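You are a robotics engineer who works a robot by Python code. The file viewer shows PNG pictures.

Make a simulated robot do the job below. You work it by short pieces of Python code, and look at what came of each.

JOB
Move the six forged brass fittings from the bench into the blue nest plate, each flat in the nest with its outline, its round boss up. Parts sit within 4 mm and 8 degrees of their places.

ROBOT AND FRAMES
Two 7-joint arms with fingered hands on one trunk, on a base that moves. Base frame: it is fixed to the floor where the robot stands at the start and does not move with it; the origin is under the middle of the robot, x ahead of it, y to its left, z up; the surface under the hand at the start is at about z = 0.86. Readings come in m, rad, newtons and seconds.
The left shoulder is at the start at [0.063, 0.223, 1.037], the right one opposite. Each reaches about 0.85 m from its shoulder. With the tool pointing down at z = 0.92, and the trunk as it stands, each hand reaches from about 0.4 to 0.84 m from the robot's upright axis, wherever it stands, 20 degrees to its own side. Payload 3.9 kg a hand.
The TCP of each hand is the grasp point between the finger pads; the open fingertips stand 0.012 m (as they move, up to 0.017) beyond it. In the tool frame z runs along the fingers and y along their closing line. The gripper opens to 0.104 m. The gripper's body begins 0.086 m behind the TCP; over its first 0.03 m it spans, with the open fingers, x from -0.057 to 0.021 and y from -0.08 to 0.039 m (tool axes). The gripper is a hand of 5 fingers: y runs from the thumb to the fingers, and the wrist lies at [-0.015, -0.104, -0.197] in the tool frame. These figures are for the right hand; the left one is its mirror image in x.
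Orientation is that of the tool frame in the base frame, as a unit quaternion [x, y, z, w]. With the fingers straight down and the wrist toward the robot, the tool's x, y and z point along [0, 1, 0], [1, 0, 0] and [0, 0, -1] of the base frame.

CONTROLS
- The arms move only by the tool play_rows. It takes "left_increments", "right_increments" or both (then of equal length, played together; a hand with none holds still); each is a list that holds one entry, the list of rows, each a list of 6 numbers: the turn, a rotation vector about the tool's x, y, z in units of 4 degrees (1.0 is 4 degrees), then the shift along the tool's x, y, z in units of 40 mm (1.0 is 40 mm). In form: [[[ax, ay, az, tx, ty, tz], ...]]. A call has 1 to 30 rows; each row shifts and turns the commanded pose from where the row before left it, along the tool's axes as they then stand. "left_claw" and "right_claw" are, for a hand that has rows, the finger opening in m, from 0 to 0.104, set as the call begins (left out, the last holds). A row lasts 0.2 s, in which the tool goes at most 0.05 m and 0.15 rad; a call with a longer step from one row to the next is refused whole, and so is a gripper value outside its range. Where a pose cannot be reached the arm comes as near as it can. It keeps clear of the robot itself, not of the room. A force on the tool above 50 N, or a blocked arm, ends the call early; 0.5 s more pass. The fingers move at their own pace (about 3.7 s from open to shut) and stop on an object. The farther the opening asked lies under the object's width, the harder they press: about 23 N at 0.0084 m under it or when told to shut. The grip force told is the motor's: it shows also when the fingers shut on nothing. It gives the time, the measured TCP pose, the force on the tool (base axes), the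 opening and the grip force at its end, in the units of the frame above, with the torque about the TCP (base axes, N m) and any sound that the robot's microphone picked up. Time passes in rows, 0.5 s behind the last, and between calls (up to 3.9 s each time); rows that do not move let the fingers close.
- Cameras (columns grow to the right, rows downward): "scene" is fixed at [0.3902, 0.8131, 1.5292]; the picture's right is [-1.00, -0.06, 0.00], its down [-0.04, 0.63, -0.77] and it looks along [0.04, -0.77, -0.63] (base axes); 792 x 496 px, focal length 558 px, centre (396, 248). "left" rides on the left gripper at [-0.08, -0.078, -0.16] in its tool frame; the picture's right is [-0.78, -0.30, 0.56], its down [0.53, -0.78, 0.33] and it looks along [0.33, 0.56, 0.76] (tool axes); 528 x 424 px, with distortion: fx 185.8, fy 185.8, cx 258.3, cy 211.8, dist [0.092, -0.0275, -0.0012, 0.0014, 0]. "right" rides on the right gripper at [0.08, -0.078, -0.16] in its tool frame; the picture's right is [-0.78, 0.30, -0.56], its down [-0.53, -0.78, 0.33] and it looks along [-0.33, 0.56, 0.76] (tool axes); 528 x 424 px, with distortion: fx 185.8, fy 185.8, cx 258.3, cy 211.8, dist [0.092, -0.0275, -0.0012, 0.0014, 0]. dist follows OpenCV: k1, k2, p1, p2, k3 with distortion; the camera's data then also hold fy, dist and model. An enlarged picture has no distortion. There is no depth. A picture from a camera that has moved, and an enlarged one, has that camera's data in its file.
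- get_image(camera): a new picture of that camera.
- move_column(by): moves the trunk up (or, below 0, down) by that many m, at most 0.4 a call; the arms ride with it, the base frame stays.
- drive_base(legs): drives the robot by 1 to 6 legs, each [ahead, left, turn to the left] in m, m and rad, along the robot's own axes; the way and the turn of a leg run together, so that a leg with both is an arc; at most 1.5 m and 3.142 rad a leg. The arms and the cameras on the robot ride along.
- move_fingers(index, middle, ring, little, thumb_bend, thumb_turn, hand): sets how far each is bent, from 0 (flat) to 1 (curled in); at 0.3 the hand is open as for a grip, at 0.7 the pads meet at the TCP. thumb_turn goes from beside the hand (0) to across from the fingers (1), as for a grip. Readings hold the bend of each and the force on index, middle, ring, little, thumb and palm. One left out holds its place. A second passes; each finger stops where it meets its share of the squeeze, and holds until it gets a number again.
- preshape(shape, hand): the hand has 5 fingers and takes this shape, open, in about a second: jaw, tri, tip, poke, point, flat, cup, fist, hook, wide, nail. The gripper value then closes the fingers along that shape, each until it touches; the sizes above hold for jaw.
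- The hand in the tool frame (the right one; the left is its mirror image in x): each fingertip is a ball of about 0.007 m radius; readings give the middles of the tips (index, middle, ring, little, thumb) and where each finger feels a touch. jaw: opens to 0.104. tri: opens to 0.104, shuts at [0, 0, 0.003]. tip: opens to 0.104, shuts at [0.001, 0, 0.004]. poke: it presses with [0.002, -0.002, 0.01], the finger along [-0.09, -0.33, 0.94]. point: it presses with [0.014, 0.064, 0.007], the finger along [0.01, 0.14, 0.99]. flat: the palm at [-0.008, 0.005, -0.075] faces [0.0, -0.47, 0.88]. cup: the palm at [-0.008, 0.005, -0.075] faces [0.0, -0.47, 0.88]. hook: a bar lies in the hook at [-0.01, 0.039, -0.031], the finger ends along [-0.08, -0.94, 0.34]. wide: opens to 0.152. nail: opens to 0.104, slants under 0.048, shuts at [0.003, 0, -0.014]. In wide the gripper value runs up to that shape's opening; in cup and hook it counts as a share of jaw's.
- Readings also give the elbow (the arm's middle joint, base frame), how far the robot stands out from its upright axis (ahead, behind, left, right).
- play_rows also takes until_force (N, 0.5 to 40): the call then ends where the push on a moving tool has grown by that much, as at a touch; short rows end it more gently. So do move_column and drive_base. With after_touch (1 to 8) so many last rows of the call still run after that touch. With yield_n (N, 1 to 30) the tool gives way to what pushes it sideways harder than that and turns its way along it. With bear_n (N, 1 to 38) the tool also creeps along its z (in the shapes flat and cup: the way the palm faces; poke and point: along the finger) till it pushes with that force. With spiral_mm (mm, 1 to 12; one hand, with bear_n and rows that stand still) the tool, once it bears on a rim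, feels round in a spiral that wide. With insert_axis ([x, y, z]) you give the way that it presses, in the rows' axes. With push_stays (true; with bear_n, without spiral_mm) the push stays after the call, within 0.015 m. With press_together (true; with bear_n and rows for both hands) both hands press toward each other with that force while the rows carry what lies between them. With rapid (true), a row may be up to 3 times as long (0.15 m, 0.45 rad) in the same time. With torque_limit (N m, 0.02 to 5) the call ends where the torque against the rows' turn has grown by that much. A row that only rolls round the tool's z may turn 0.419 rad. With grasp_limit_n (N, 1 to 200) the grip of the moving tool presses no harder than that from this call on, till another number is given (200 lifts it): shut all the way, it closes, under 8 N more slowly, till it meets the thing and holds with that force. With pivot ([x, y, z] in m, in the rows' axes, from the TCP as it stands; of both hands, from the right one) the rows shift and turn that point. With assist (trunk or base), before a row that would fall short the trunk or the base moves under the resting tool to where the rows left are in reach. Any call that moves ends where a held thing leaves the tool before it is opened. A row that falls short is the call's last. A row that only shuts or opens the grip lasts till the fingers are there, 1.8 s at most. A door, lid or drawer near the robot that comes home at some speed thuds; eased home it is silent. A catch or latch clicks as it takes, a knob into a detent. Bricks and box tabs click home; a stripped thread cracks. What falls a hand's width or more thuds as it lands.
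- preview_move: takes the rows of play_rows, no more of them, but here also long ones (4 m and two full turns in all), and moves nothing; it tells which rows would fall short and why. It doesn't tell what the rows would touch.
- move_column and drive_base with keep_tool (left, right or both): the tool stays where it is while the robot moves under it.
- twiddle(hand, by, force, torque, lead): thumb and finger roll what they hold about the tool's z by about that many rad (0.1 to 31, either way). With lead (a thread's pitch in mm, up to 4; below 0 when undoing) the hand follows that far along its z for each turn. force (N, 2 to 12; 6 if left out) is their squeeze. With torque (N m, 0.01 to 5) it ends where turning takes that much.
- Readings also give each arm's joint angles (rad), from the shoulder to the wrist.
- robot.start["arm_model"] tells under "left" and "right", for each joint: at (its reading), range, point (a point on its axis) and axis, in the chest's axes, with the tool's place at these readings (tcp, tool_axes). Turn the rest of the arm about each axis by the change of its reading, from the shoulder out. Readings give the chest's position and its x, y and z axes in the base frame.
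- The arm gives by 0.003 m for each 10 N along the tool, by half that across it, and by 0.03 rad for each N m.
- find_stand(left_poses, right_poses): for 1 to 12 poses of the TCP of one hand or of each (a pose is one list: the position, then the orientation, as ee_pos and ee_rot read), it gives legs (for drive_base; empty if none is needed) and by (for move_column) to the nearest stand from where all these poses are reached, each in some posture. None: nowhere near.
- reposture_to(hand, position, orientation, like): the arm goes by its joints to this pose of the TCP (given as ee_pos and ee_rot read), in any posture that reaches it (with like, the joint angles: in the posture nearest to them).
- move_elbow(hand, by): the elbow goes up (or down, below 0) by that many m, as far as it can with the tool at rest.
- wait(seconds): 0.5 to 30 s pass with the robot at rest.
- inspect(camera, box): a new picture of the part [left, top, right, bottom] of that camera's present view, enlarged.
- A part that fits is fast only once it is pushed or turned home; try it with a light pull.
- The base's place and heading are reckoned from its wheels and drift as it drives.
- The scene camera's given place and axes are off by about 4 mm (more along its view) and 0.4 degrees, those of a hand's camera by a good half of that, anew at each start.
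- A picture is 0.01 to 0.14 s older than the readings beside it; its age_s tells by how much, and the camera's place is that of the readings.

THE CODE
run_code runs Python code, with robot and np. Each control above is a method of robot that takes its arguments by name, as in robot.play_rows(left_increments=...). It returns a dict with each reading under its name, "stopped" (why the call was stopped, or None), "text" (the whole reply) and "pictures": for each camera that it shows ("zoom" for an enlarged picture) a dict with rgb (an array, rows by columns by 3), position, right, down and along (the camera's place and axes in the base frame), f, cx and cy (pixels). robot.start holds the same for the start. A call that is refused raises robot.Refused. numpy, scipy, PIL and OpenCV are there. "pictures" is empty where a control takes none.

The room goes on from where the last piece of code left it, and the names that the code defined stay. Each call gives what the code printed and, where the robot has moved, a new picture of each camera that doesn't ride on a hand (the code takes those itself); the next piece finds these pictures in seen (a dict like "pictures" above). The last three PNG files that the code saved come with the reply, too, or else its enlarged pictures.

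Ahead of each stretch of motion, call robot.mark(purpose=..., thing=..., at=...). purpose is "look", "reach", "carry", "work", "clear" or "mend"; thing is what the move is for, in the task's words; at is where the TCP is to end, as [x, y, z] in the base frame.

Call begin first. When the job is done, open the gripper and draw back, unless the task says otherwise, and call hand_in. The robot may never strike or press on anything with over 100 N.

Request:
begin()

```text
The code runs in /workdir/runs/start0.
time_s: 0.0
left_ee_pos: [0.5507, 0.2476, 1.1601]
left_ee_rot: [0.707, 0.707, -0.001, 0.0]
left_contact_force: [0.5, 0.2, 0.2]
left_torque: [0.0, 0.02, 0.01]
left_gripper_width: 0.1034
left_finger_force: 0.0
left_shape: jaw
left_bend: [0.3, 0.3, 0.3, 0.3, 0.3, 0.97]
left_finger forces: [0.1, 0.1, 0.1, 0.1, 0.0, 0.0]
left_fingertips: [[-0.0061, 0.0577, 0.0028], [0.0117, 0.059, 0.0033], [0.028, 0.06, 0.0001], [0.0429, 0.0567, -0.0189], [0.0004, -0.0587, 0.0025]]
left_joint angles: [2.0, 0.621, -0.805, 1.44, 1.138, -2.012, 0.593]
left_elbow: [0.3282, 0.4021, 1.1172]
right_ee_pos: [0.4808, -0.1916, 1.1193]
right_ee_rot: [0.707, 0.707, -0.001, -0.001]
right_contact_force: [-0.4, -0.3, 0.2]
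right_torque: [-0.01, 0.01, -0.01]
right_gripper_width: 0.1036
right_finger_force: 0.0
right_shape: jaw
right_bend: [0.3, 0.3, 0.3, 0.3, 0.3, 0.97]
right_finger forces: [0.0, 0.0, 0.0, 0.0, 0.1, 0.0]
right_fingertips: [[0.0063, 0.0585, 0.0035], [-0.011, 0.0586, 0.0044], [-0.0282, 0.0586, 0.0002], [-0.043, 0.0572, -0.0184], [0.0004, -0.0595, 0.002]]
right_joint angles: [2.039, 0.721, -0.958, 1.822, -1.761, 1.983, -2.164]
right_elbow: [0.3079, -0.4297, 1.122]
trunk travel left (down, up): [-0.163, 0.228]
robot x, y, heading: [0.0018, -0.0031, -0.0]
stands out: [0.628, 0.427, 0.482, 0.505]
chest position: [0.0272, 0.0, 1.0444]
chest axes: [[0.9824, 0.0, -0.1868], [0.0, 1.0, -0.0001], [0.1868, 0.0001, 0.9824]]
at 0 s; pictures: scene
```

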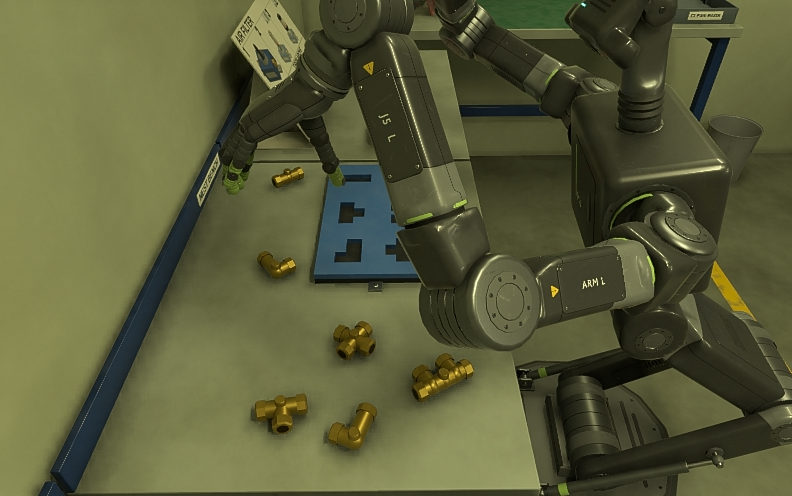

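```python
from PIL import Image
import cv2, json
print(robot.start.keys())
print({k:v for k,v in robot.start['pictures']['scene'].items() if k!='rgb'})
print(robot.start['arm_model'])
L=robot.get_image(camera='left'); R=robot.get_image(camera='right')
print(L['text'])
for n,r in (('left',L),('right',R)):
    p=r['pictures'][n]
    print({k:v for k,v in p.items() if k!='rgb'})
    Image.fromarray(p['rgb']).resize((1056,848),Image.LANCZOS).save(n+'0.png')
```

```text
dict_keys(['stopped', 'text', 'time_s', 'left_ee_pos', 'left_ee_rot', 'left_contact_force', 'left_torque', 'left_gripper_width', 'left_finger_force', 'left_shape', 'left_bend', 'left_finger forces', 'left_fingertips', 'left_joint angles', 'left_elbow', 'right_ee_pos', 'right_ee_rot', 'right_contact_force', 'right_torque', 'right_gripper_width', 'right_finger_force', 'right_shape', 'right_bend', 'right_finger forces', 'right_fingertips', 'right_joint angles', 'right_elbow', 'trunk travel left (down, up)', 'robot x, y, heading', 'stands out', 'chest position', 'chest axes', 'pictures', 'arm_model'])
{'position': array([0.3902, 0.8131, 1.5292]), 'right': array([-0.9983, -0.0579,  0.    ]), 'down': array([-0.0366,  0.6319, -0.7742]), 'along': array([ 0.0448, -0.7729, -0.6329]), 'f': 557.9, 'cx': 396.0, 'cy': 248.0, 'age_s': 0.084}
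{'left': {'at': [1.99945, 0.62064, -0.80372, 1.4399, 1.1383, -2.01289, 0.59254], 'range': [[-1.15192, 2.96706], [-0.40143, 2.56563], [-2.56563, 2.56563], [0.03491, 2.51327], [-2.86234, 2.86234], [-2.00713, 2.00713], [-3.00197, 3.00197]], 'point': [[0.0375, 0.1535, 0.0003], [0.0375, 0.223, 0.0003], [0.1101, 0.2801, 0.0337], [0.2814, 0.4018, 0.1278], [0.3139, 0.366, 0.214], [0.3521, 0.2622, 0.3873], [0.3929, 0.2622, 0.3504]], 'axis': [[0.0, -1.0, -0.0001], [-0.4178, -0.0001, 0.9086], [-0.7391, -0.5816, -0.3399], [0.6675, -0.5645, -0.4856], [-0.1862, 0.5048, -0.8429], [-0.3748, -0.8295, -0.414], [-0.7412, -0.0001, 0.6713]], 'slides': [False, False, False, False, False, False, False], 'tcp': [0.4918, 0.2472, 0.2132], 'tool_axes': [[-0.0001, 1.0, 0.0001], [0.9822, 0.0001, 0.188], [0.188, 0.0001, -0.9822]]}, 'right': {'at': [2.03767, 0.7203, -0.95801, 1.8216, -1.76174, 1.98252, -2.16421], 'range': [[-1.15192, 2.96706], [-0.40143, 2.56563], [-2.56563, 2.56563], [0.03491, 2.51327], [-2.86234, 2.86234], [-2.00713, 2.00713], [-3.00197, 3.00197]], 'point': [[0.0375, -0.1536, 0.0003], [0.0375, -0.2231, 0.0003], [0.1034, -0.288, 0.0337], [0.2615, -0.4269, 0.1267], [0.2802, -0.3632, 0.1999], [0.2901, -0.207, 0.3333], [0.3308, -0.207, 0.2964]], 'axis': [[0.0, -1.0, -0.0001], [0.4522, 0.0001, -0.8919], [0.6704, -0.6597, 0.3398], [-0.7083, -0.4323, 0.5581], [0.0479, 0.7593, 0.649], [-0.557, 0.5596, -0.6136], [0.7406, 0.0005, -0.6719]], 'slides': [False, False, False, False, False, False, False], 'tcp': [0.4296, -0.1919, 0.1591], 'tool_axes': [[0.0, 1.0, 0.0006], [0.9823, -0.0001, 0.1871], [0.1871, 0.0006, -0.9823]]}}
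taken
{'position': array([0.4733, 0.1659, 1.3189]), 'right': array([-0.2968, -0.7766, -0.5557]), 'down': array([-0.777 ,  0.5347, -0.3323]), 'along': array([ 0.5552,  0.3331, -0.7621]), 'f': 185.8, 'cx': 258.3, 'cy': 211.8, 'fy': 185.8, 'dist': array([ 0.092 , -0.0275, -0.0012,  0.0014,  0.    ]), 'model': 'radial', 'age_s': 0.103}
{'position': array([ 0.4041, -0.1117,  1.2771]), 'right': array([ 0.2962, -0.7763,  0.5564]), 'down': array([-0.7777, -0.5342, -0.3313]), 'along': array([ 0.5544, -0.3346, -0.762 ]), 'f': 185.8, 'cx': 258.3, 'cy': 211.8, 'fy': 185.8, 'dist': array([ 0.092 , -0.0275, -0.0012,  0.0014,  0.    ]), 'model': 'radial', 'age_s': 0.087}
at 0 s; pictures: left0.png, right0.png
```

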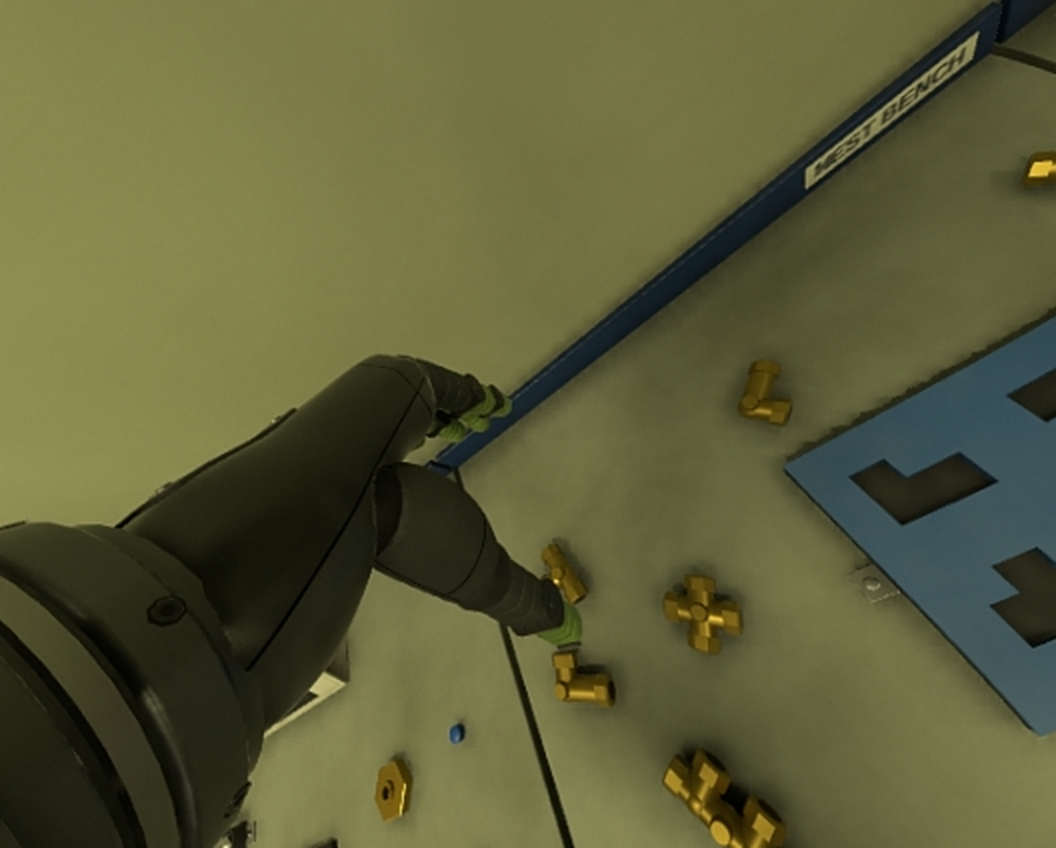

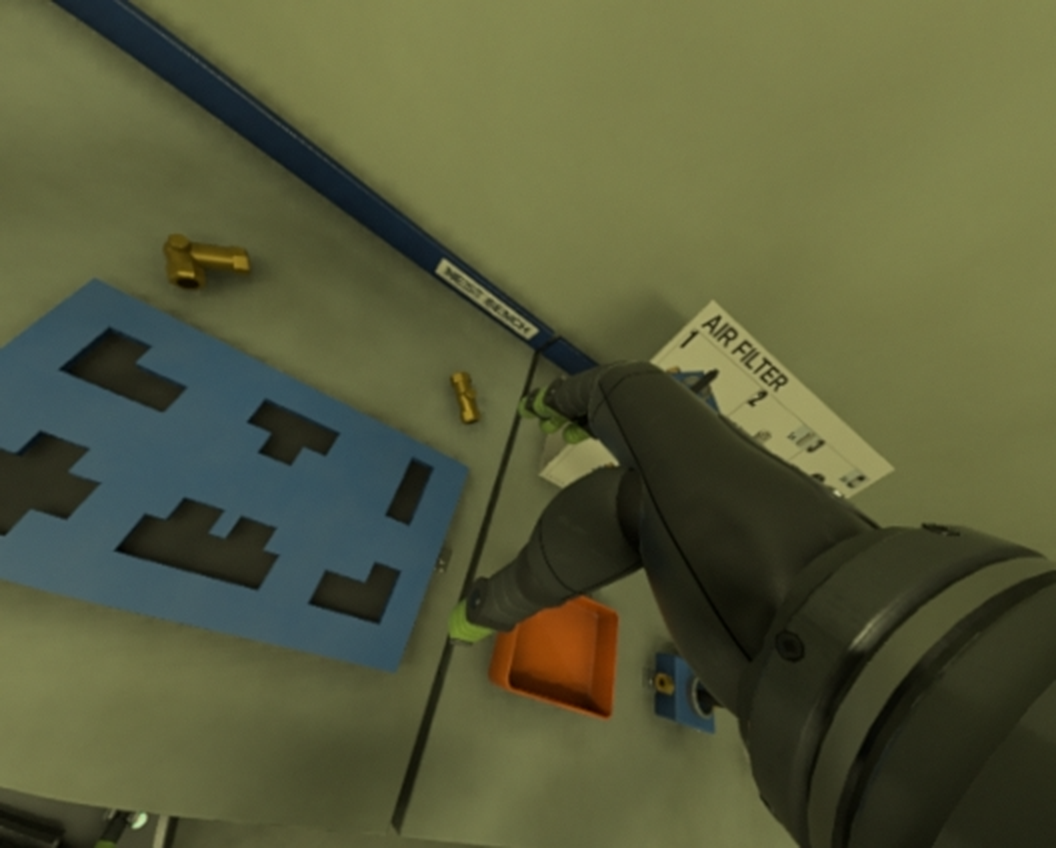

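```python
def insp(cam,box):
    r=robot.inspect(camera=cam,box=[int(b) for b in box])
    return r['pictures']['zoom']
z1=insp('scene',[230,300,490,470])
print({k:v for k,v in z1.items() if k!='rgb'}, z1['rgb'].shape)
z2=insp('scene',[230,150,430,300])
Image.fromarray(z1['rgb']).save('a.png');Image.fromarray(z2['rgb']).save('b.png')
```

```text
{'position': array([0.3902, 0.8131, 1.5292]), 'right': array([-0.9983, -0.0579,  0.    ]), 'down': array([-0.0366,  0.6319, -0.7742]), 'along': array([ 0.0448, -0.7729, -0.6329]), 'f': 1627.6, 'cx': 501.0, 'cy': -151.7, 'age_s': 0.084} (496, 792, 3)
at 0 s; pictures: a.png, b.png
```

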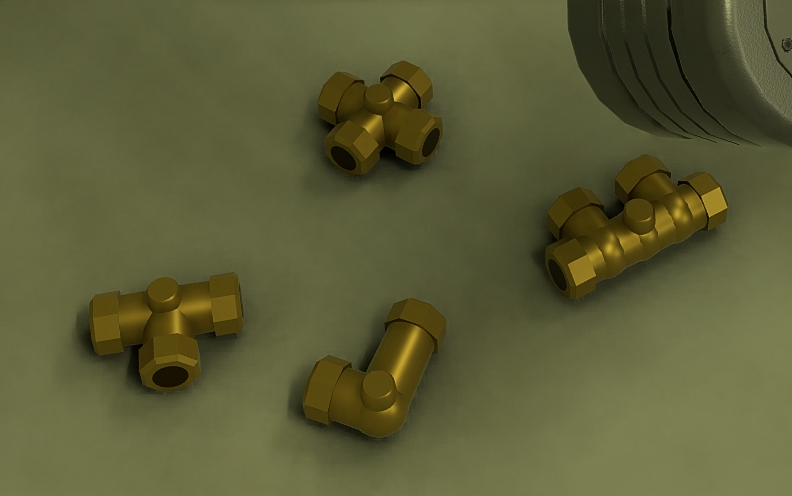

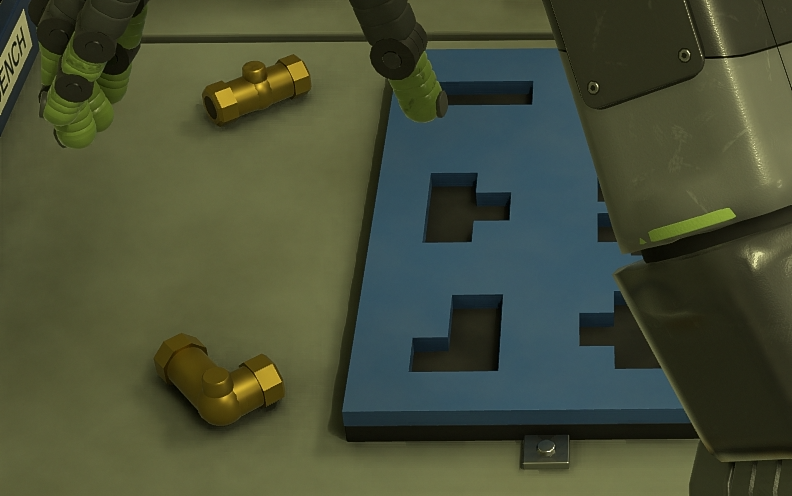

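```python
zr1=insp('right',[0,120,264,350]); zl1=insp('left',[330,160,528,400]); zl2=insp('left',[250,250,420,424])
for n,z in (('a',zr1),('b',zl1),('c',zl2)):
    print({k:v for k,v in z.items() if k!='rgb'}, z['rgb'].shape)
    Image.fromarray(z['rgb']).resize((z['rgb'].shape[1]*2,z['rgb'].shape[0]*2),Image.LANCZOS).save(n+'.png')
```

```text
{'position': array([ 0.4041, -0.1117,  1.2771]), 'right': array([ 0.2962, -0.7763,  0.5564]), 'down': array([-0.7777, -0.5342, -0.3313]), 'along': array([ 0.5544, -0.3346, -0.762 ]), 'f': 354.0, 'cx': 490.3, 'cy': 171.2, 'age_s': 0.087} (425, 528, 3)
{'position': array([0.4733, 0.1659, 1.3189]), 'right': array([-0.2968, -0.7766, -0.5557]), 'down': array([-0.777 ,  0.5347, -0.3323]), 'along': array([ 0.5552,  0.3331, -0.7621]), 'f': 338.9, 'cx': 10.8, 'cy': 92.5, 'age_s': 0.103} (425, 528, 3)
{'position': array([0.4733, 0.1659, 1.3189]), 'right': array([-0.2968, -0.7766, -0.5557]), 'down': array([-0.777 ,  0.5347, -0.3323]), 'along': array([ 0.5552,  0.3331, -0.7621]), 'f': 484.9, 'cx': 74.7, 'cy': -95.1, 'age_s': 0.103} (425, 528, 3)
at 0 s; pictures: a.png, b.png, c.png
```

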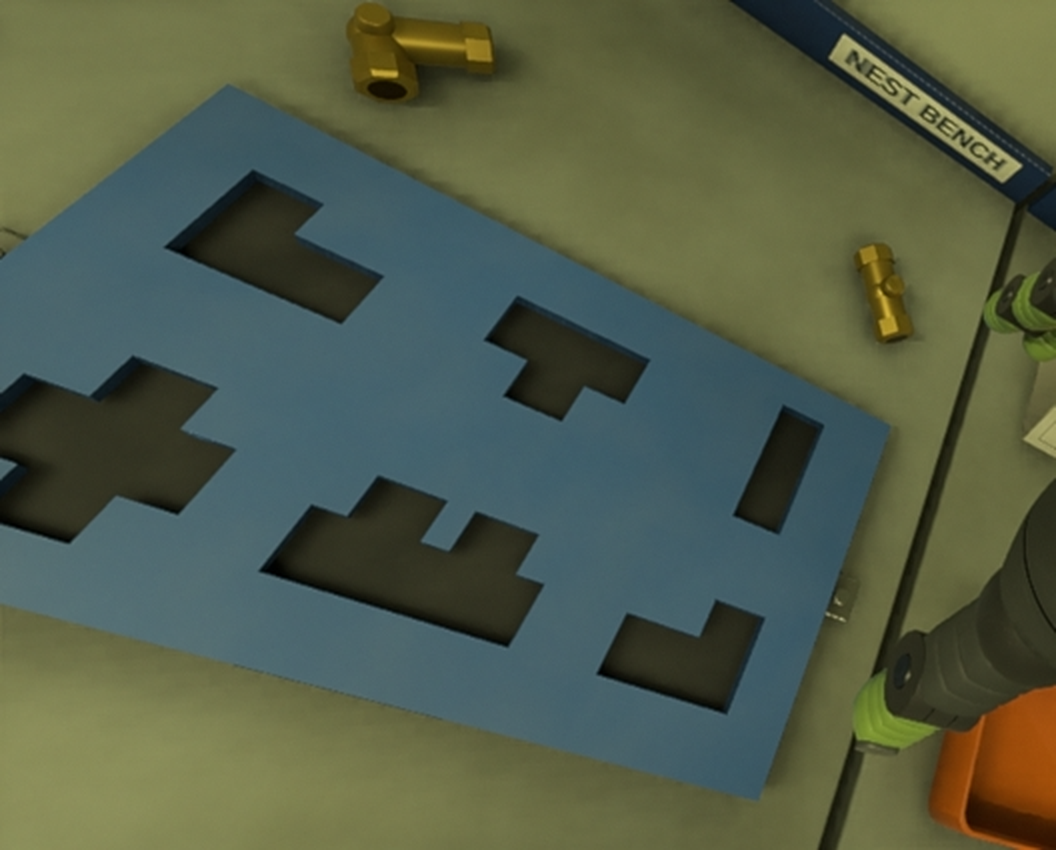

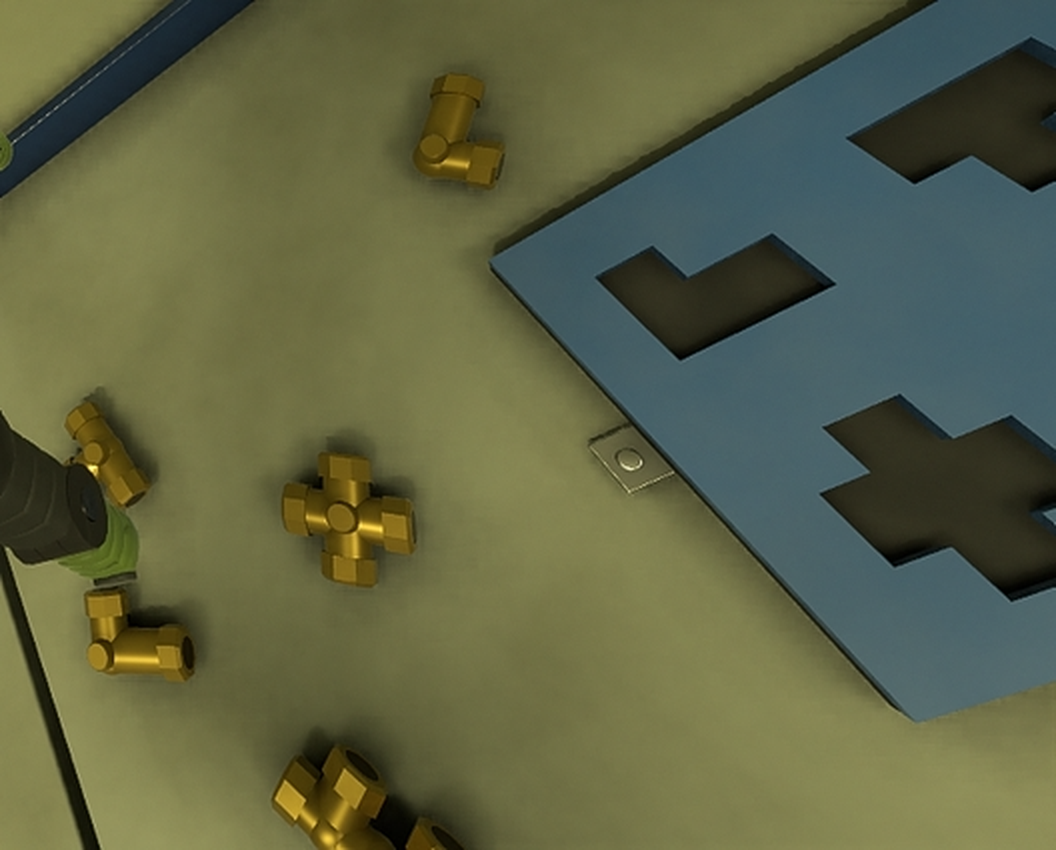

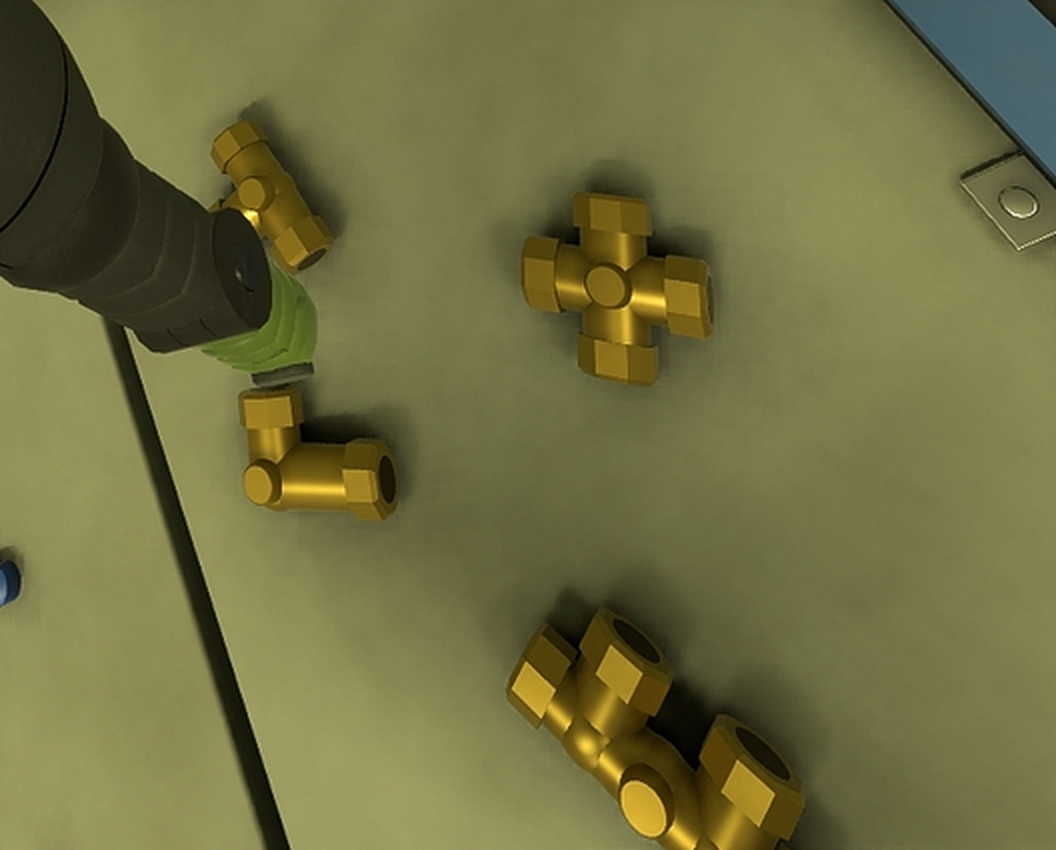

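```python
def Rcam(p): return np.array([p['right'],p['down'],p['along']],float)
def proj(p,X):
    X=np.asarray(X,float); c=(X-p['position'])@Rcam(p).T
    x=c[...,0]/c[...,2]; y=c[...,1]/c[...,2]
    if 'dist' in p:
        k1,k2,p1,p2,k3=p['dist']; r2=x*x+y*y; s=1+k1*r2+k2*r2*r2+k3*r2**3
        x,y=x*s+2*p1*x*y+p2*(r2+2*x*x), y*s+p1*(r2+2*y*y)+2*p2*x*y
    return np.stack([p['f']*x+p['cx'],p.get('fy',p['f'])*y+p['cy']],-1)
def ray(p,uv):
    uv=np.asarray(uv,float)
    x=(uv[...,0]-p['cx'])/p['f']; y=(uv[...,1]-p['cy'])/p.get('fy',p['f'])
    d=np.stack([x,y,np.ones_like(x)],-1)@Rcam(p)
    return d/np.linalg.norm(d,axis=-1,keepdims=True)
def onz(p,uv,z):
    d=ray(p,uv); t=(z-p['position'][2])/d[...,2]
    return p['position']+d*t[...,None]
def tri(obs):
    A=np.zeros((3,3));b=np.zeros(3)
    for p,uv in obs:
        d=ray(p,uv);M=np.eye(3)-np.outer(d,d);A+=M;b+=M@p['position']
    X=np.linalg.solve(A,b)
    res=[np.linalg.norm((np.eye(3)-np.outer(ray(p,uv),ray(p,uv)))@(X-p['position'])) for p,uv in obs]
    return X,np.round(np.array(res)*1000,1)
np.set_printoptions(precision=4,suppress=True,linewidth=160)
h=lambda u,v:(u/2,v/2)
print('plate corner',tri([(zr1,h(228,84)),(zl1,h(490,261)),(z2,(342,411))]))
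print('L corner',tri([(zr1,h(164,247)),(zl1,h(681,360)),(z2,(499,371))]))
print('L corner2',tri([(zr1,h(254,170)),(zl1,h(596,277)),(z2,(409,372))]))
print('L corner3',tri([(zr1,h(342,323)),(zl1,h(836,284)),(z2,(503,294))]))
print('T',tri([(zr1,h(517,296)),(zl1,h(847,138)),(z2,(423,242))]))
print('boss elbow far',tri([(zr1,h(372,15)),(zl1,h(432,146)),(z2,(216,376))]))
print('boss cross',tri([(zl2,h(605,286)),(z1,(378,94))]))
print('boss tee',tri([(zl2,h(251,192)),(z1,(163,289))]))
print('boss elbow',tri([(zl2,h(258,485)),(z1,(379,384))]))
print('boss mani',tri([(zl2,h(644,808)),(z1,(639,210))]))
print('boss straight',tri([(zr1,h(895,286)),(z2,(254,67))]))
```

```text
plate corner (array([0.5714, 0.1095, 0.8847]), array([2.5, 4. , 2.9]))
L corner (array([0.4948, 0.0733, 0.8854]), array([2.6, 3.9, 2.1]))
L corner2 (array([0.5419, 0.0764, 0.8848]), array([2.4, 3.8, 2.4]))
L corner3 (array([0.4993, 0.0091, 0.8866]), array([2.5, 4.1, 2.3]))
T (array([ 0.5497, -0.0361,  0.887 ]), array([1.9, 3.5, 2.5]))
boss elbow far (array([0.6395, 0.096 , 0.8931]), array([3. , 3.6, 3.4]))
boss cross (array([0.486 , 0.2476, 0.8994]), array([0.6, 0.6]))
boss tee (array([0.5708, 0.371 , 0.8974]), array([1., 1.]))
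boss elbow (array([0.4663, 0.4135, 0.8964]), array([0.6, 0.6]))
boss mani (array([0.3529, 0.3136, 0.8983]), array([0.3, 0.3]))
boss straight (array([ 0.6819, -0.2062,  0.8975]), array([2.7, 2.7]))
at 0 s; pictures: none, as the robot has not moved
```

```python
import pickle
DB=[]
def snap(cam,box,tag):
    z=insp(cam,box); z=dict(z); z['cam']=cam; z['tag']=tag; DB.append(z); return z
def boxat(p,X,half):
    uv=proj(p,X); H,W=p['rgb'].shape[:2]; hw=half*W/H
    l=np.clip(uv[0]-hw,0,W-2*hw); t=np.clip(uv[1]-half,0,H-2*half)
    return [l,t,l+2*hw,t+2*half]
S0=robot.start['pictures']['scene']; L0=L['pictures']['left']; R0=R['pictures']['right']
parts0={'elbA':[0.6395,0.096],'cross':[0.486,0.2476],'tee':[0.5708,0.371],'elbB':[0.4663,0.4135],'mani':[0.3529,0.3136],'str':[0.6819,-0.2062]}
ZS={}
for k,v in parts0.items():
    ZS[k]=snap('scene',boxat(S0,v+[0.875],41),'t0')
im=np.vstack([np.hstack([ZS[a]['rgb'][:,146:646] for a in row]) for row in (('elbA','cross','tee'),('elbB','mani','str'))])
Image.fromarray(im).save('a.png')
def ortho(p,z,x0,x1,y0,y1,res=0.0005):
    # image: up = +x, right = -y
    xs=np.arange(x1,x0,-res); ys=np.arange(y1,y0,-res)
    Y,X=np.meshgrid(ys,xs); P=np.stack([X,Y,np.full_like(X,z)],-1)
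    uv=proj(p,P).astype(np.float32)
    return cv2.remap(p['rgb'],uv[...,0]-0.5,uv[...,1]-0.5,cv2.INTER_CUBIC)
Image.fromarray(np.vstack([ortho(R0,0.886,0.3,0.62,-0.28,0.15,0.0004)])).save('b.png')
```

```text
at 0 s; pictures: a.png, b.png
```

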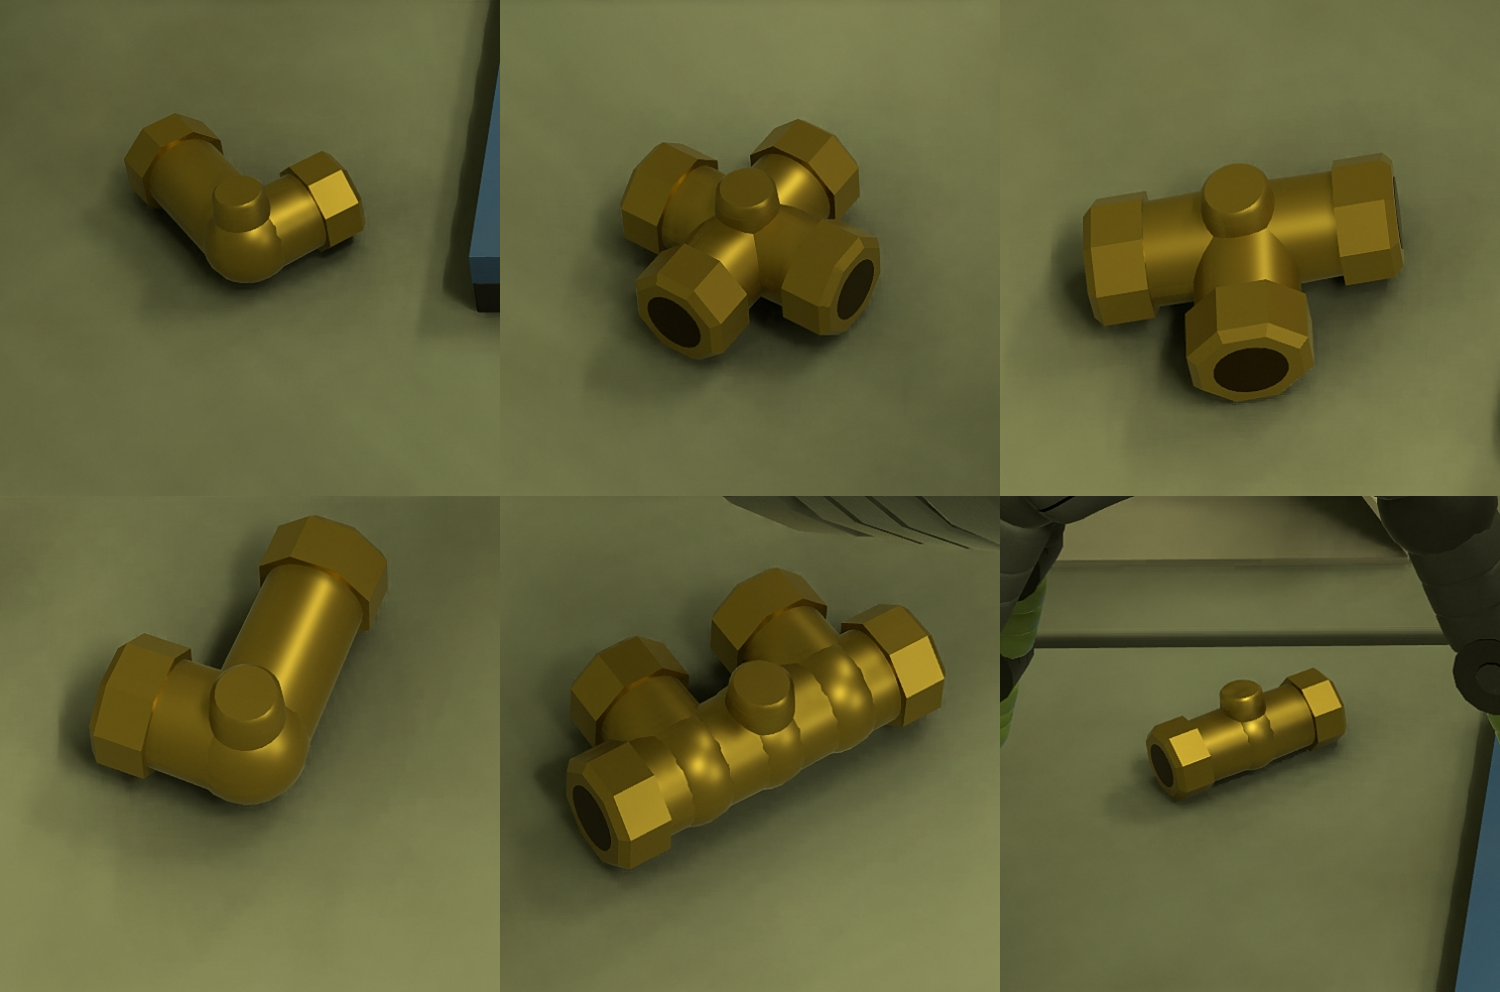

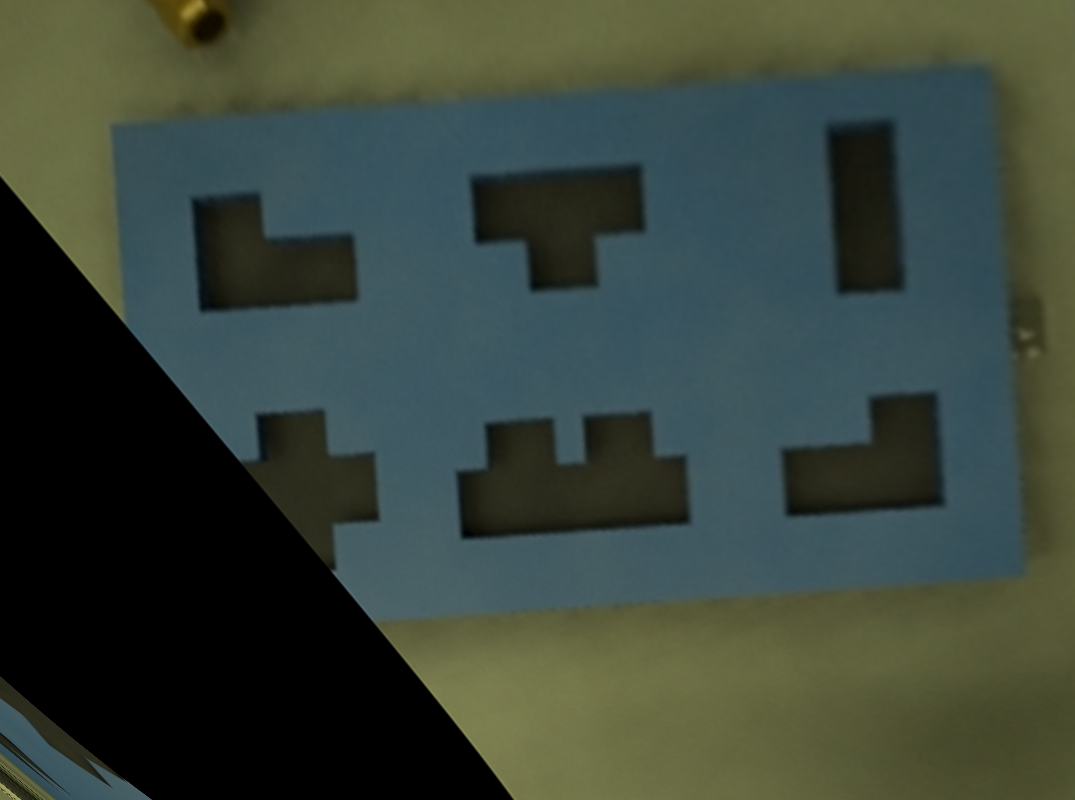

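```python
from scipy.spatial.transform import Rotation as Rot
def o2w(c,r): return np.array([0.62-r*0.0004,0.15-c*0.0004])
nestc={'L1':o2w(270,255),'T':o2w(560,225),'S':o2w(866,207),'X':o2w(297,491),'M':o2w(573,475),'L2':o2w(864,455)}
cor=[o2w(111,125),o2w(991,64),o2w(1026,573),o2w(146,634)]
def inview(p,X,m=3):
    c=(np.asarray(X)-p['position'])@Rcam(p).T
    if c[2]<0.02 or np.hypot(c[0],c[1])/c[2]>1.85: return False
    uv=proj(p,X);H,W=p['rgb'].shape[:2]
    return m<uv[0]<W-m and m<uv[1]<H-m
for cam,p,half in (('scene',S0,41),('left',L0,55),('right',R0,55)):
    for k,v in list(nestc.items())+[('c%d'%i,c) for i,c in enumerate(cor)]:
        X=[v[0],v[1],0.886]
        if inview(p,X,-15):
            z=snap(cam,boxat(p,X,half),'t0'); z['what']=k
for k in ZS: ZS[k]['what']=k
for cam,p in (('left',L0),('right',R0)):
    for k,v in parts0.items():
        X=v+[0.875]
        if inview(p,X,0):
            z=snap(cam,boxat(p,X,36),'t0'); z['what']=k
print([(z['cam'],z['what'],z['f']) for z in DB])
def sheet(zs,name,w=4,sz=(396,318)):
    ims=[cv2.resize(z if isinstance(z,np.ndarray) else z['rgb'],sz,interpolation=cv2.INTER_AREA) for z in zs]
    while len(ims)%w: ims.append(np.zeros_like(ims[0]))
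    Image.fromarray(np.vstack([np.hstack(ims[i:i+w]) for i in range(0,len(ims),w)])).save(name)
sheet([z for z in DB if z['cam']=='left'],'a.png'); sheet([z for z in DB if z['cam']=='right'],'b.png'); sheet([z for z in DB if z['cam']=='scene'][6:],'c.png',sz=(396,248))
print(L.keys())
```

```text
[('scene', 'elbA', 3372.7), ('scene', 'cross', 3372.7), ('scene', 'tee', 3372.7), ('scene', 'elbB', 3372.7), ('scene', 'mani', 3372.7), ('scene', 'str', 3372.7), ('scene', 'L1', 3372.7), ('scene', 'T', 3372.7), ('scene', 'S', 3372.7), ('scene', 'X', 3372.7), ('scene', 'M', 3372.7), ('scene', 'L2', 3372.7), ('scene', 'c0', 3372.7), ('scene', 'c1', 3372.7), ('scene', 'c2', 3372.7), ('scene', 'c3', 3372.7), ('left', 'L1', 750.8), ('left', 'X', 760.8), ('left', 'c0', 733.3), ('left', 'c3', 686.3), ('right', 'L1', 747.1), ('right', 'T', 726.3), ('right', 'S', 728.0), ('right', 'X', 745.9), ('right', 'M', 745.9), ('right', 'L2', 744.0), ('right', 'c0', 755.1), ('right', 'c1', 725.8), ('right', 'c2', 743.4), ('left', 'elbA', 1117.0), ('left', 'cross', 1133.6), ('left', 'tee', 1104.3), ('left', 'elbB', 1121.8), ('left', 'mani', 1159.5), ('right', 'elbA', 1146.4), ('right', 'str', 1100.0)]
dict_keys(['stopped', 'text', 'taken', 'pictures'])
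at 0 s; pictures: a.png, b.png, c.png
```

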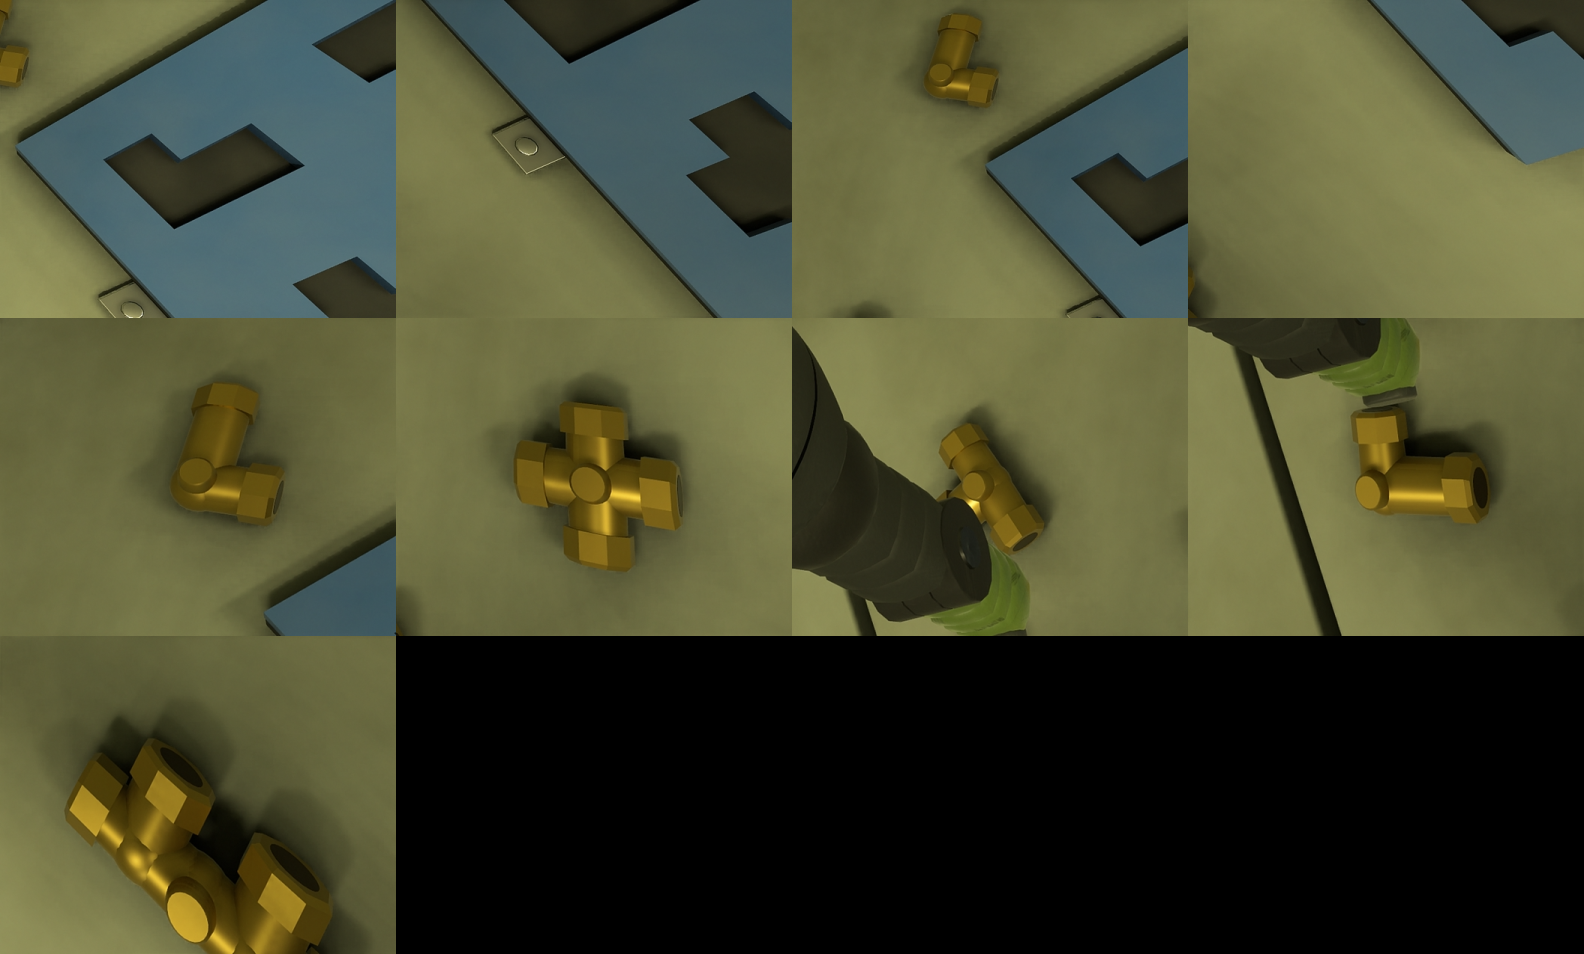

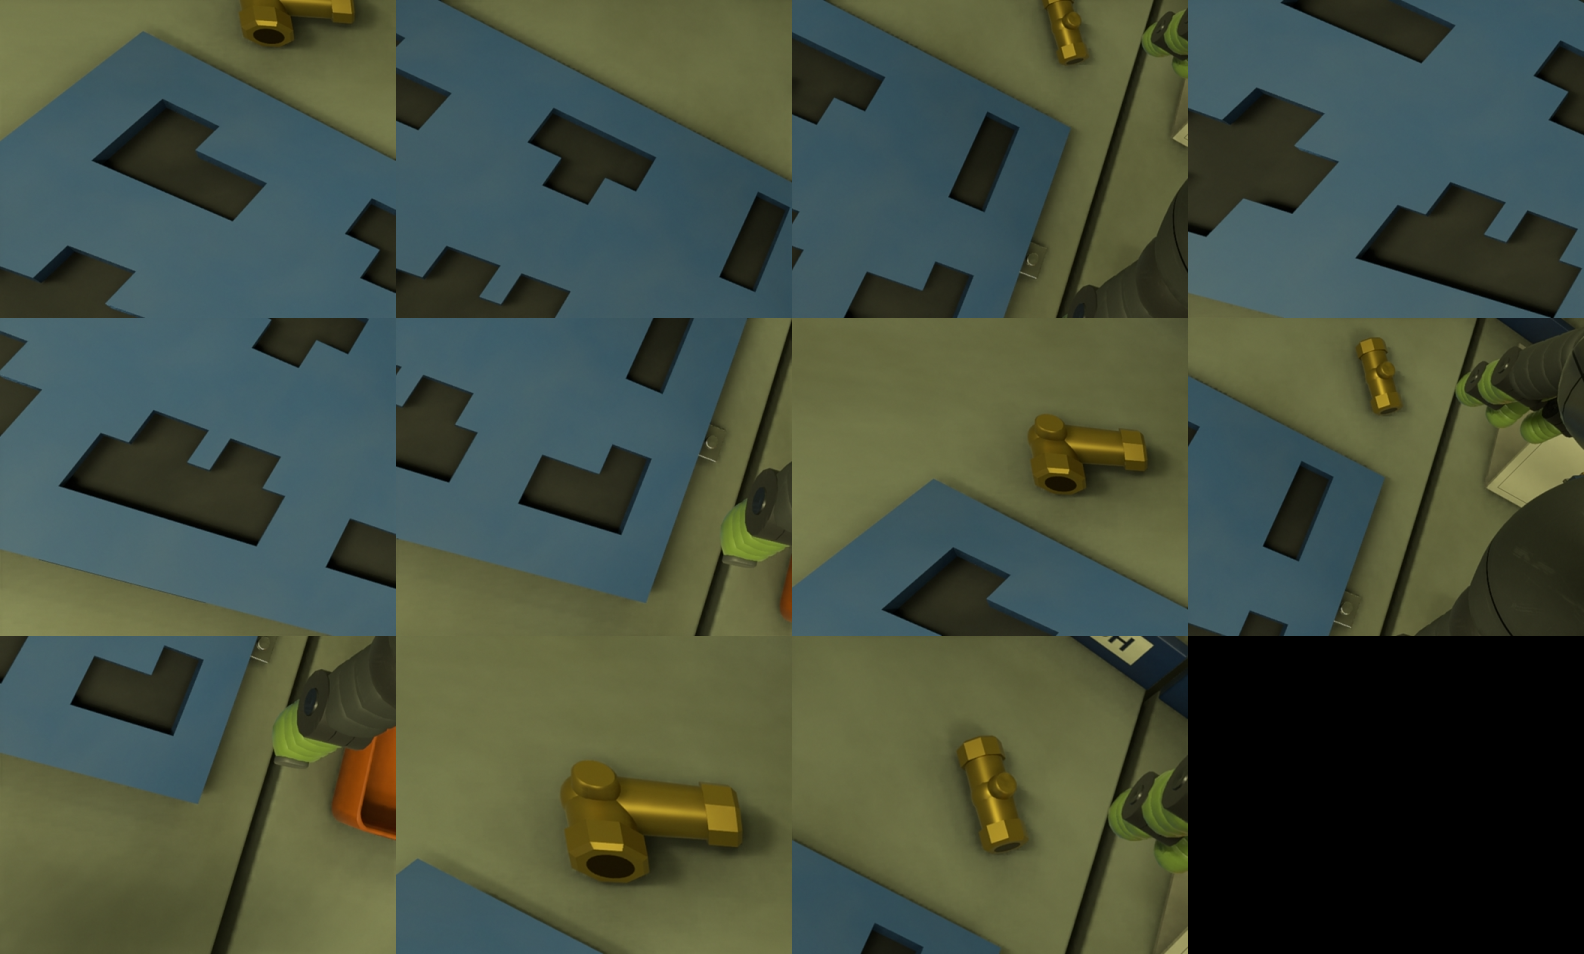

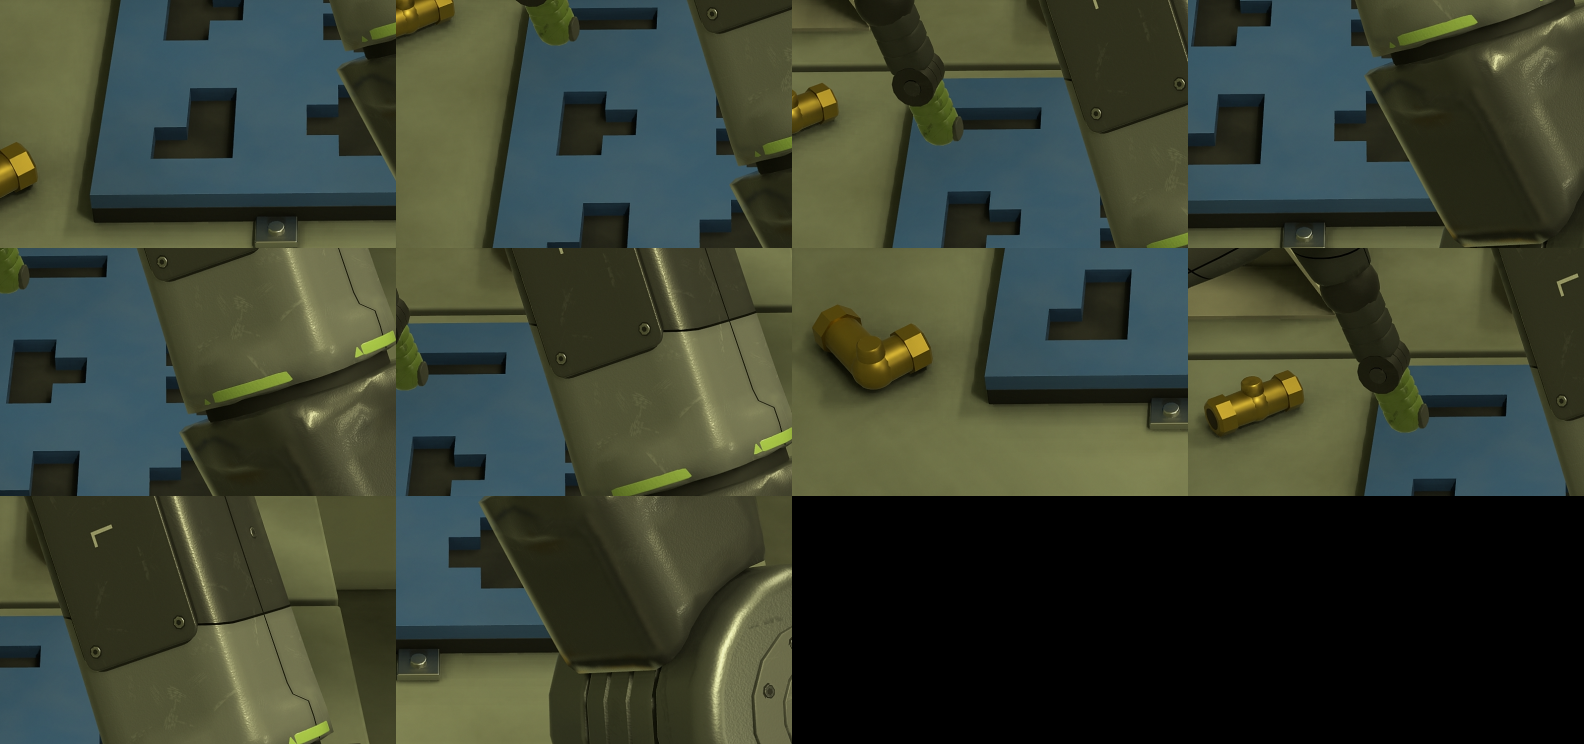

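```python
from scipy.optimize import least_squares
from scipy.ndimage import map_coordinates, gaussian_filter1d
def corr(p,c):
    q=dict(p); Rc=Rcam(p); Rn=Rot.from_rotvec(c[:3]).as_matrix().T@Rc
    q['right'],q['down'],q['along']=Rn; q['position']=p['position']+c[3:6]@Rc
    return q
def orthonorm(p):
    U,_,Vt=np.linalg.svd(Rcam(p)); p['right'],p['down'],p['along']=U@Vt
for z in DB: orthonorm(z)
polys_px={'P':[(111,125),(146,634),(1026,573),(991,64)],
'L1':[(192,198),(260,192),(264,238),(354,233),(358,299),(199,312)],
'T':[(471,176),(641,163),(646,232),(595,236),(599,286),(529,291),(526,241),(475,244)],
'S':[(827,123),(894,119),(905,290),(837,295)],
'X':[(258,413),(325,408),(328,455),(375,452),(379,520),(333,523),(336,570),(269,575),(266,528),(219,531),(214,463),(261,460)],
'M':[(457,472),(488,470),(485,423),(553,418),(556,464),(586,462),(583,415),(651,411),(654,457),(686,455),(691,522),(461,539)],
'L2':[(782,449),(873,443),(870,396),(937,391),(945,504),(786,516)]}
pc=np.mean(cor,0); pyaw=np.arctan2(61,880)
def R2(a): return np.array([[np.cos(a),-np.sin(a)],[np.sin(a),np.cos(a)]])
# edges: (name, axis (0: const u, 1: const v), idx prev, idx next)
EDG=[];ev=[]
for n,pp in polys_px.items():
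    P=np.array([(o2w(*q)-pc)@R2(pyaw) for q in pp]); m=len(P); b=len(EDG)
    for i in range(m):
        a,c=P[i],P[(i+1)%m]; ax=0 if abs(a[0]-c[0])<abs(a[1]-c[1]) else 1
        EDG.append((n,ax,b+(i-1)%m,b+(i+1)%m)); ev.append((a[ax]+c[ax])/2)
ev=np.array(ev); plate=np.array([pc[0],pc[1],pyaw,0.886])
def p2w(pl,uv,z=None):
    uv=np.asarray(uv); xy=uv@R2(pl[2]).T+pl[:2]
    return np.concatenate([xy,np.full(xy.shape[:-1]+(1,),pl[3] if z is None else z)],-1)
def eends(i,ev):
    n,ax,a,b=EDG[i]; A=np.zeros(2);B=np.zeros(2);A[ax]=B[ax]=ev[i];A[1-ax]=ev[a];B[1-ax]=ev[b];return A,B
CC={'scene':np.zeros(6),'left':np.zeros(6),'right':np.zeros(6)}
# init from points, right as reference
ptsW=[list(o2w(111,125))+[.886],list(o2w(199,312))+[.886],list(o2w(192,198))+[.886],list(o2w(358,299))+[.886],list(o2w(471,176))+[.886]]
for cam,p,uv in (('left',zl1,[h(490,261),h(681,360),h(596,277),h(836,284),h(847,138)]),('scene',z2,[(342,411),(499,371),(409,372),(503,294),(423,242)])):
    s=least_squares(lambda c:np.r_[(proj(corr(p,c),ptsW)-np.array(uv)).ravel(),c[:3]/0.005,c[3:]/0.004],np.zeros(6));CC[cam]=s.x;print(cam,s.x,s.fun[:10])
def samp(img,uv):
    return np.stack([map_coordinates(img[...,k].astype(float),[uv[...,1]-0.5,uv[...,0]-0.5],order=1,mode='nearest') for k in range(3)],-1)
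def plate_edges(z,q,plate,ev,rng=0.0025):
    out=[];H,W=z['rgb'].shape[:2]; img=cv2.GaussianBlur(z['rgb'].astype(np.float32),(0,0),0.7)
    for i,(n,ax,_,_) in enumerate(EDG):
        A,B=eends(i,ev);Ln=np.linalg.norm(B-A);t=(B-A)/Ln
        nr=np.array([t[1],-t[0]])  # from top face outward
        ss=np.arange(0.003,Ln-0.0029,0.002 if n!='P' else 0.005)
        if len(ss)==0: continue
        ds=np.linspace(-rng,rng,61)
        UV=A+ss[:,None,None]*t+ds[None,:,None]*nr
        Xw=p2w(plate,UV)
        ok0=(((Xw-q['position'])@q['along'])>0.03).all(1)
        uv=proj(q,Xw)
        ok=ok0&((uv[...,0]>2)&(uv[...,0]<W-2)&(uv[...,1]>2)&(uv[...,1]<H-2)).all(1)
        if not ok.any(): continue
        uv=uv[ok]; col=cv2.remap(img,(uv[...,0]-0.5).astype(np.float32),(uv[...,1]-0.5).astype(np.float32),cv2.INTER_LINEAR)
        for u,c in zip(uv,col):
            top=c[:6].mean(0)
            if not(top[2]>top[0]*1.3 and top[2]>55): continue
            pxs=np.linalg.norm(u[-1]-u[0])/60
            g=-gaussian_filter1d(c[:,2],max(0.5/pxs,1),order=1,mode='nearest')/pxs
            if n=='P': g=-gaussian_filter1d(c[:,2]-0.5*c[:,0],max(0.5/pxs,1),order=1,mode='nearest')/pxs
            pk=[j for j in range(4,57) if g[j]>=g[j-1] and g[j]>g[j+1] and g[j]>max(3.5,0.4*g.max())]
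            if not pk: continue
            j=pk[0]; d=0.5*(g[j-1]-g[j+1])/(g[j-1]-2*g[j]+g[j+1])
            o=c[min(60,j+int(2.5/pxs))]
            if n!='P' and o[0]>o[2]*1.9 and o[0]>45: continue
            out.append((i,*(u[j]+d*(u[j+1]-u[j]))))
    return np.array(out).reshape(-1,3)
for z in DB:
    z['pe']=plate_edges(z,corr(z,CC[z['cam']]),plate,ev,0.003)
print([(z['cam'],z['what'],len(z['pe'])) for z in DB])
```

```text
left [ 0.0012  0.0019 -0.002   0.0073 -0.003   0.0022] [ 0.5989 -0.1712  0.0304  0.0575  0.7824  0.3391 -0.8731 -0.7868  0.0788  0.4362]
scene [-0.0031 -0.0017 -0.0018  0.0015 -0.0029  0.0143] [ 2.7538 -1.1445 -1.9214 -0.1416  1.3455 -1.1015 -2.7155  1.3702  0.4217  1.1049]
[('scene', 'elbA', 54), ('scene', 'cross', 0), ('scene', 'tee', 0), ('scene', 'elbB', 0), ('scene', 'mani', 0), ('scene', 'str', 80), ('scene', 'L1', 297), ('scene', 'T', 294), ('scene', 'S', 190), ('scene', 'X', 238), ('scene', 'M', 246), ('scene', 'L2', 162), ('scene', 'c0', 139), ('scene', 'c1', 105), ('scene', 'c2', 36), ('scene', 'c3', 67), ('left', 'L1', 198), ('left', 'X', 123), ('left', 'c0', 99), ('left', 'c3', 33), ('right', 'L1', 208), ('right', 'T', 312), ('right', 'S', 274), ('right', 'X', 276), ('right', 'M', 267), ('right', 'L2', 269), ('right', 'c0', 105), ('right', 'c1', 170), ('right', 'c2', 145), ('left', 'elbA', 12), ('left', 'cross', 0), ('left', 'tee', 0), ('left', 'elbB', 0), ('left', 'mani', 0), ('right', 'elbA', 12), ('right', 'str', 41)]
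at 0 s; pictures: none, as the robot has not moved
```

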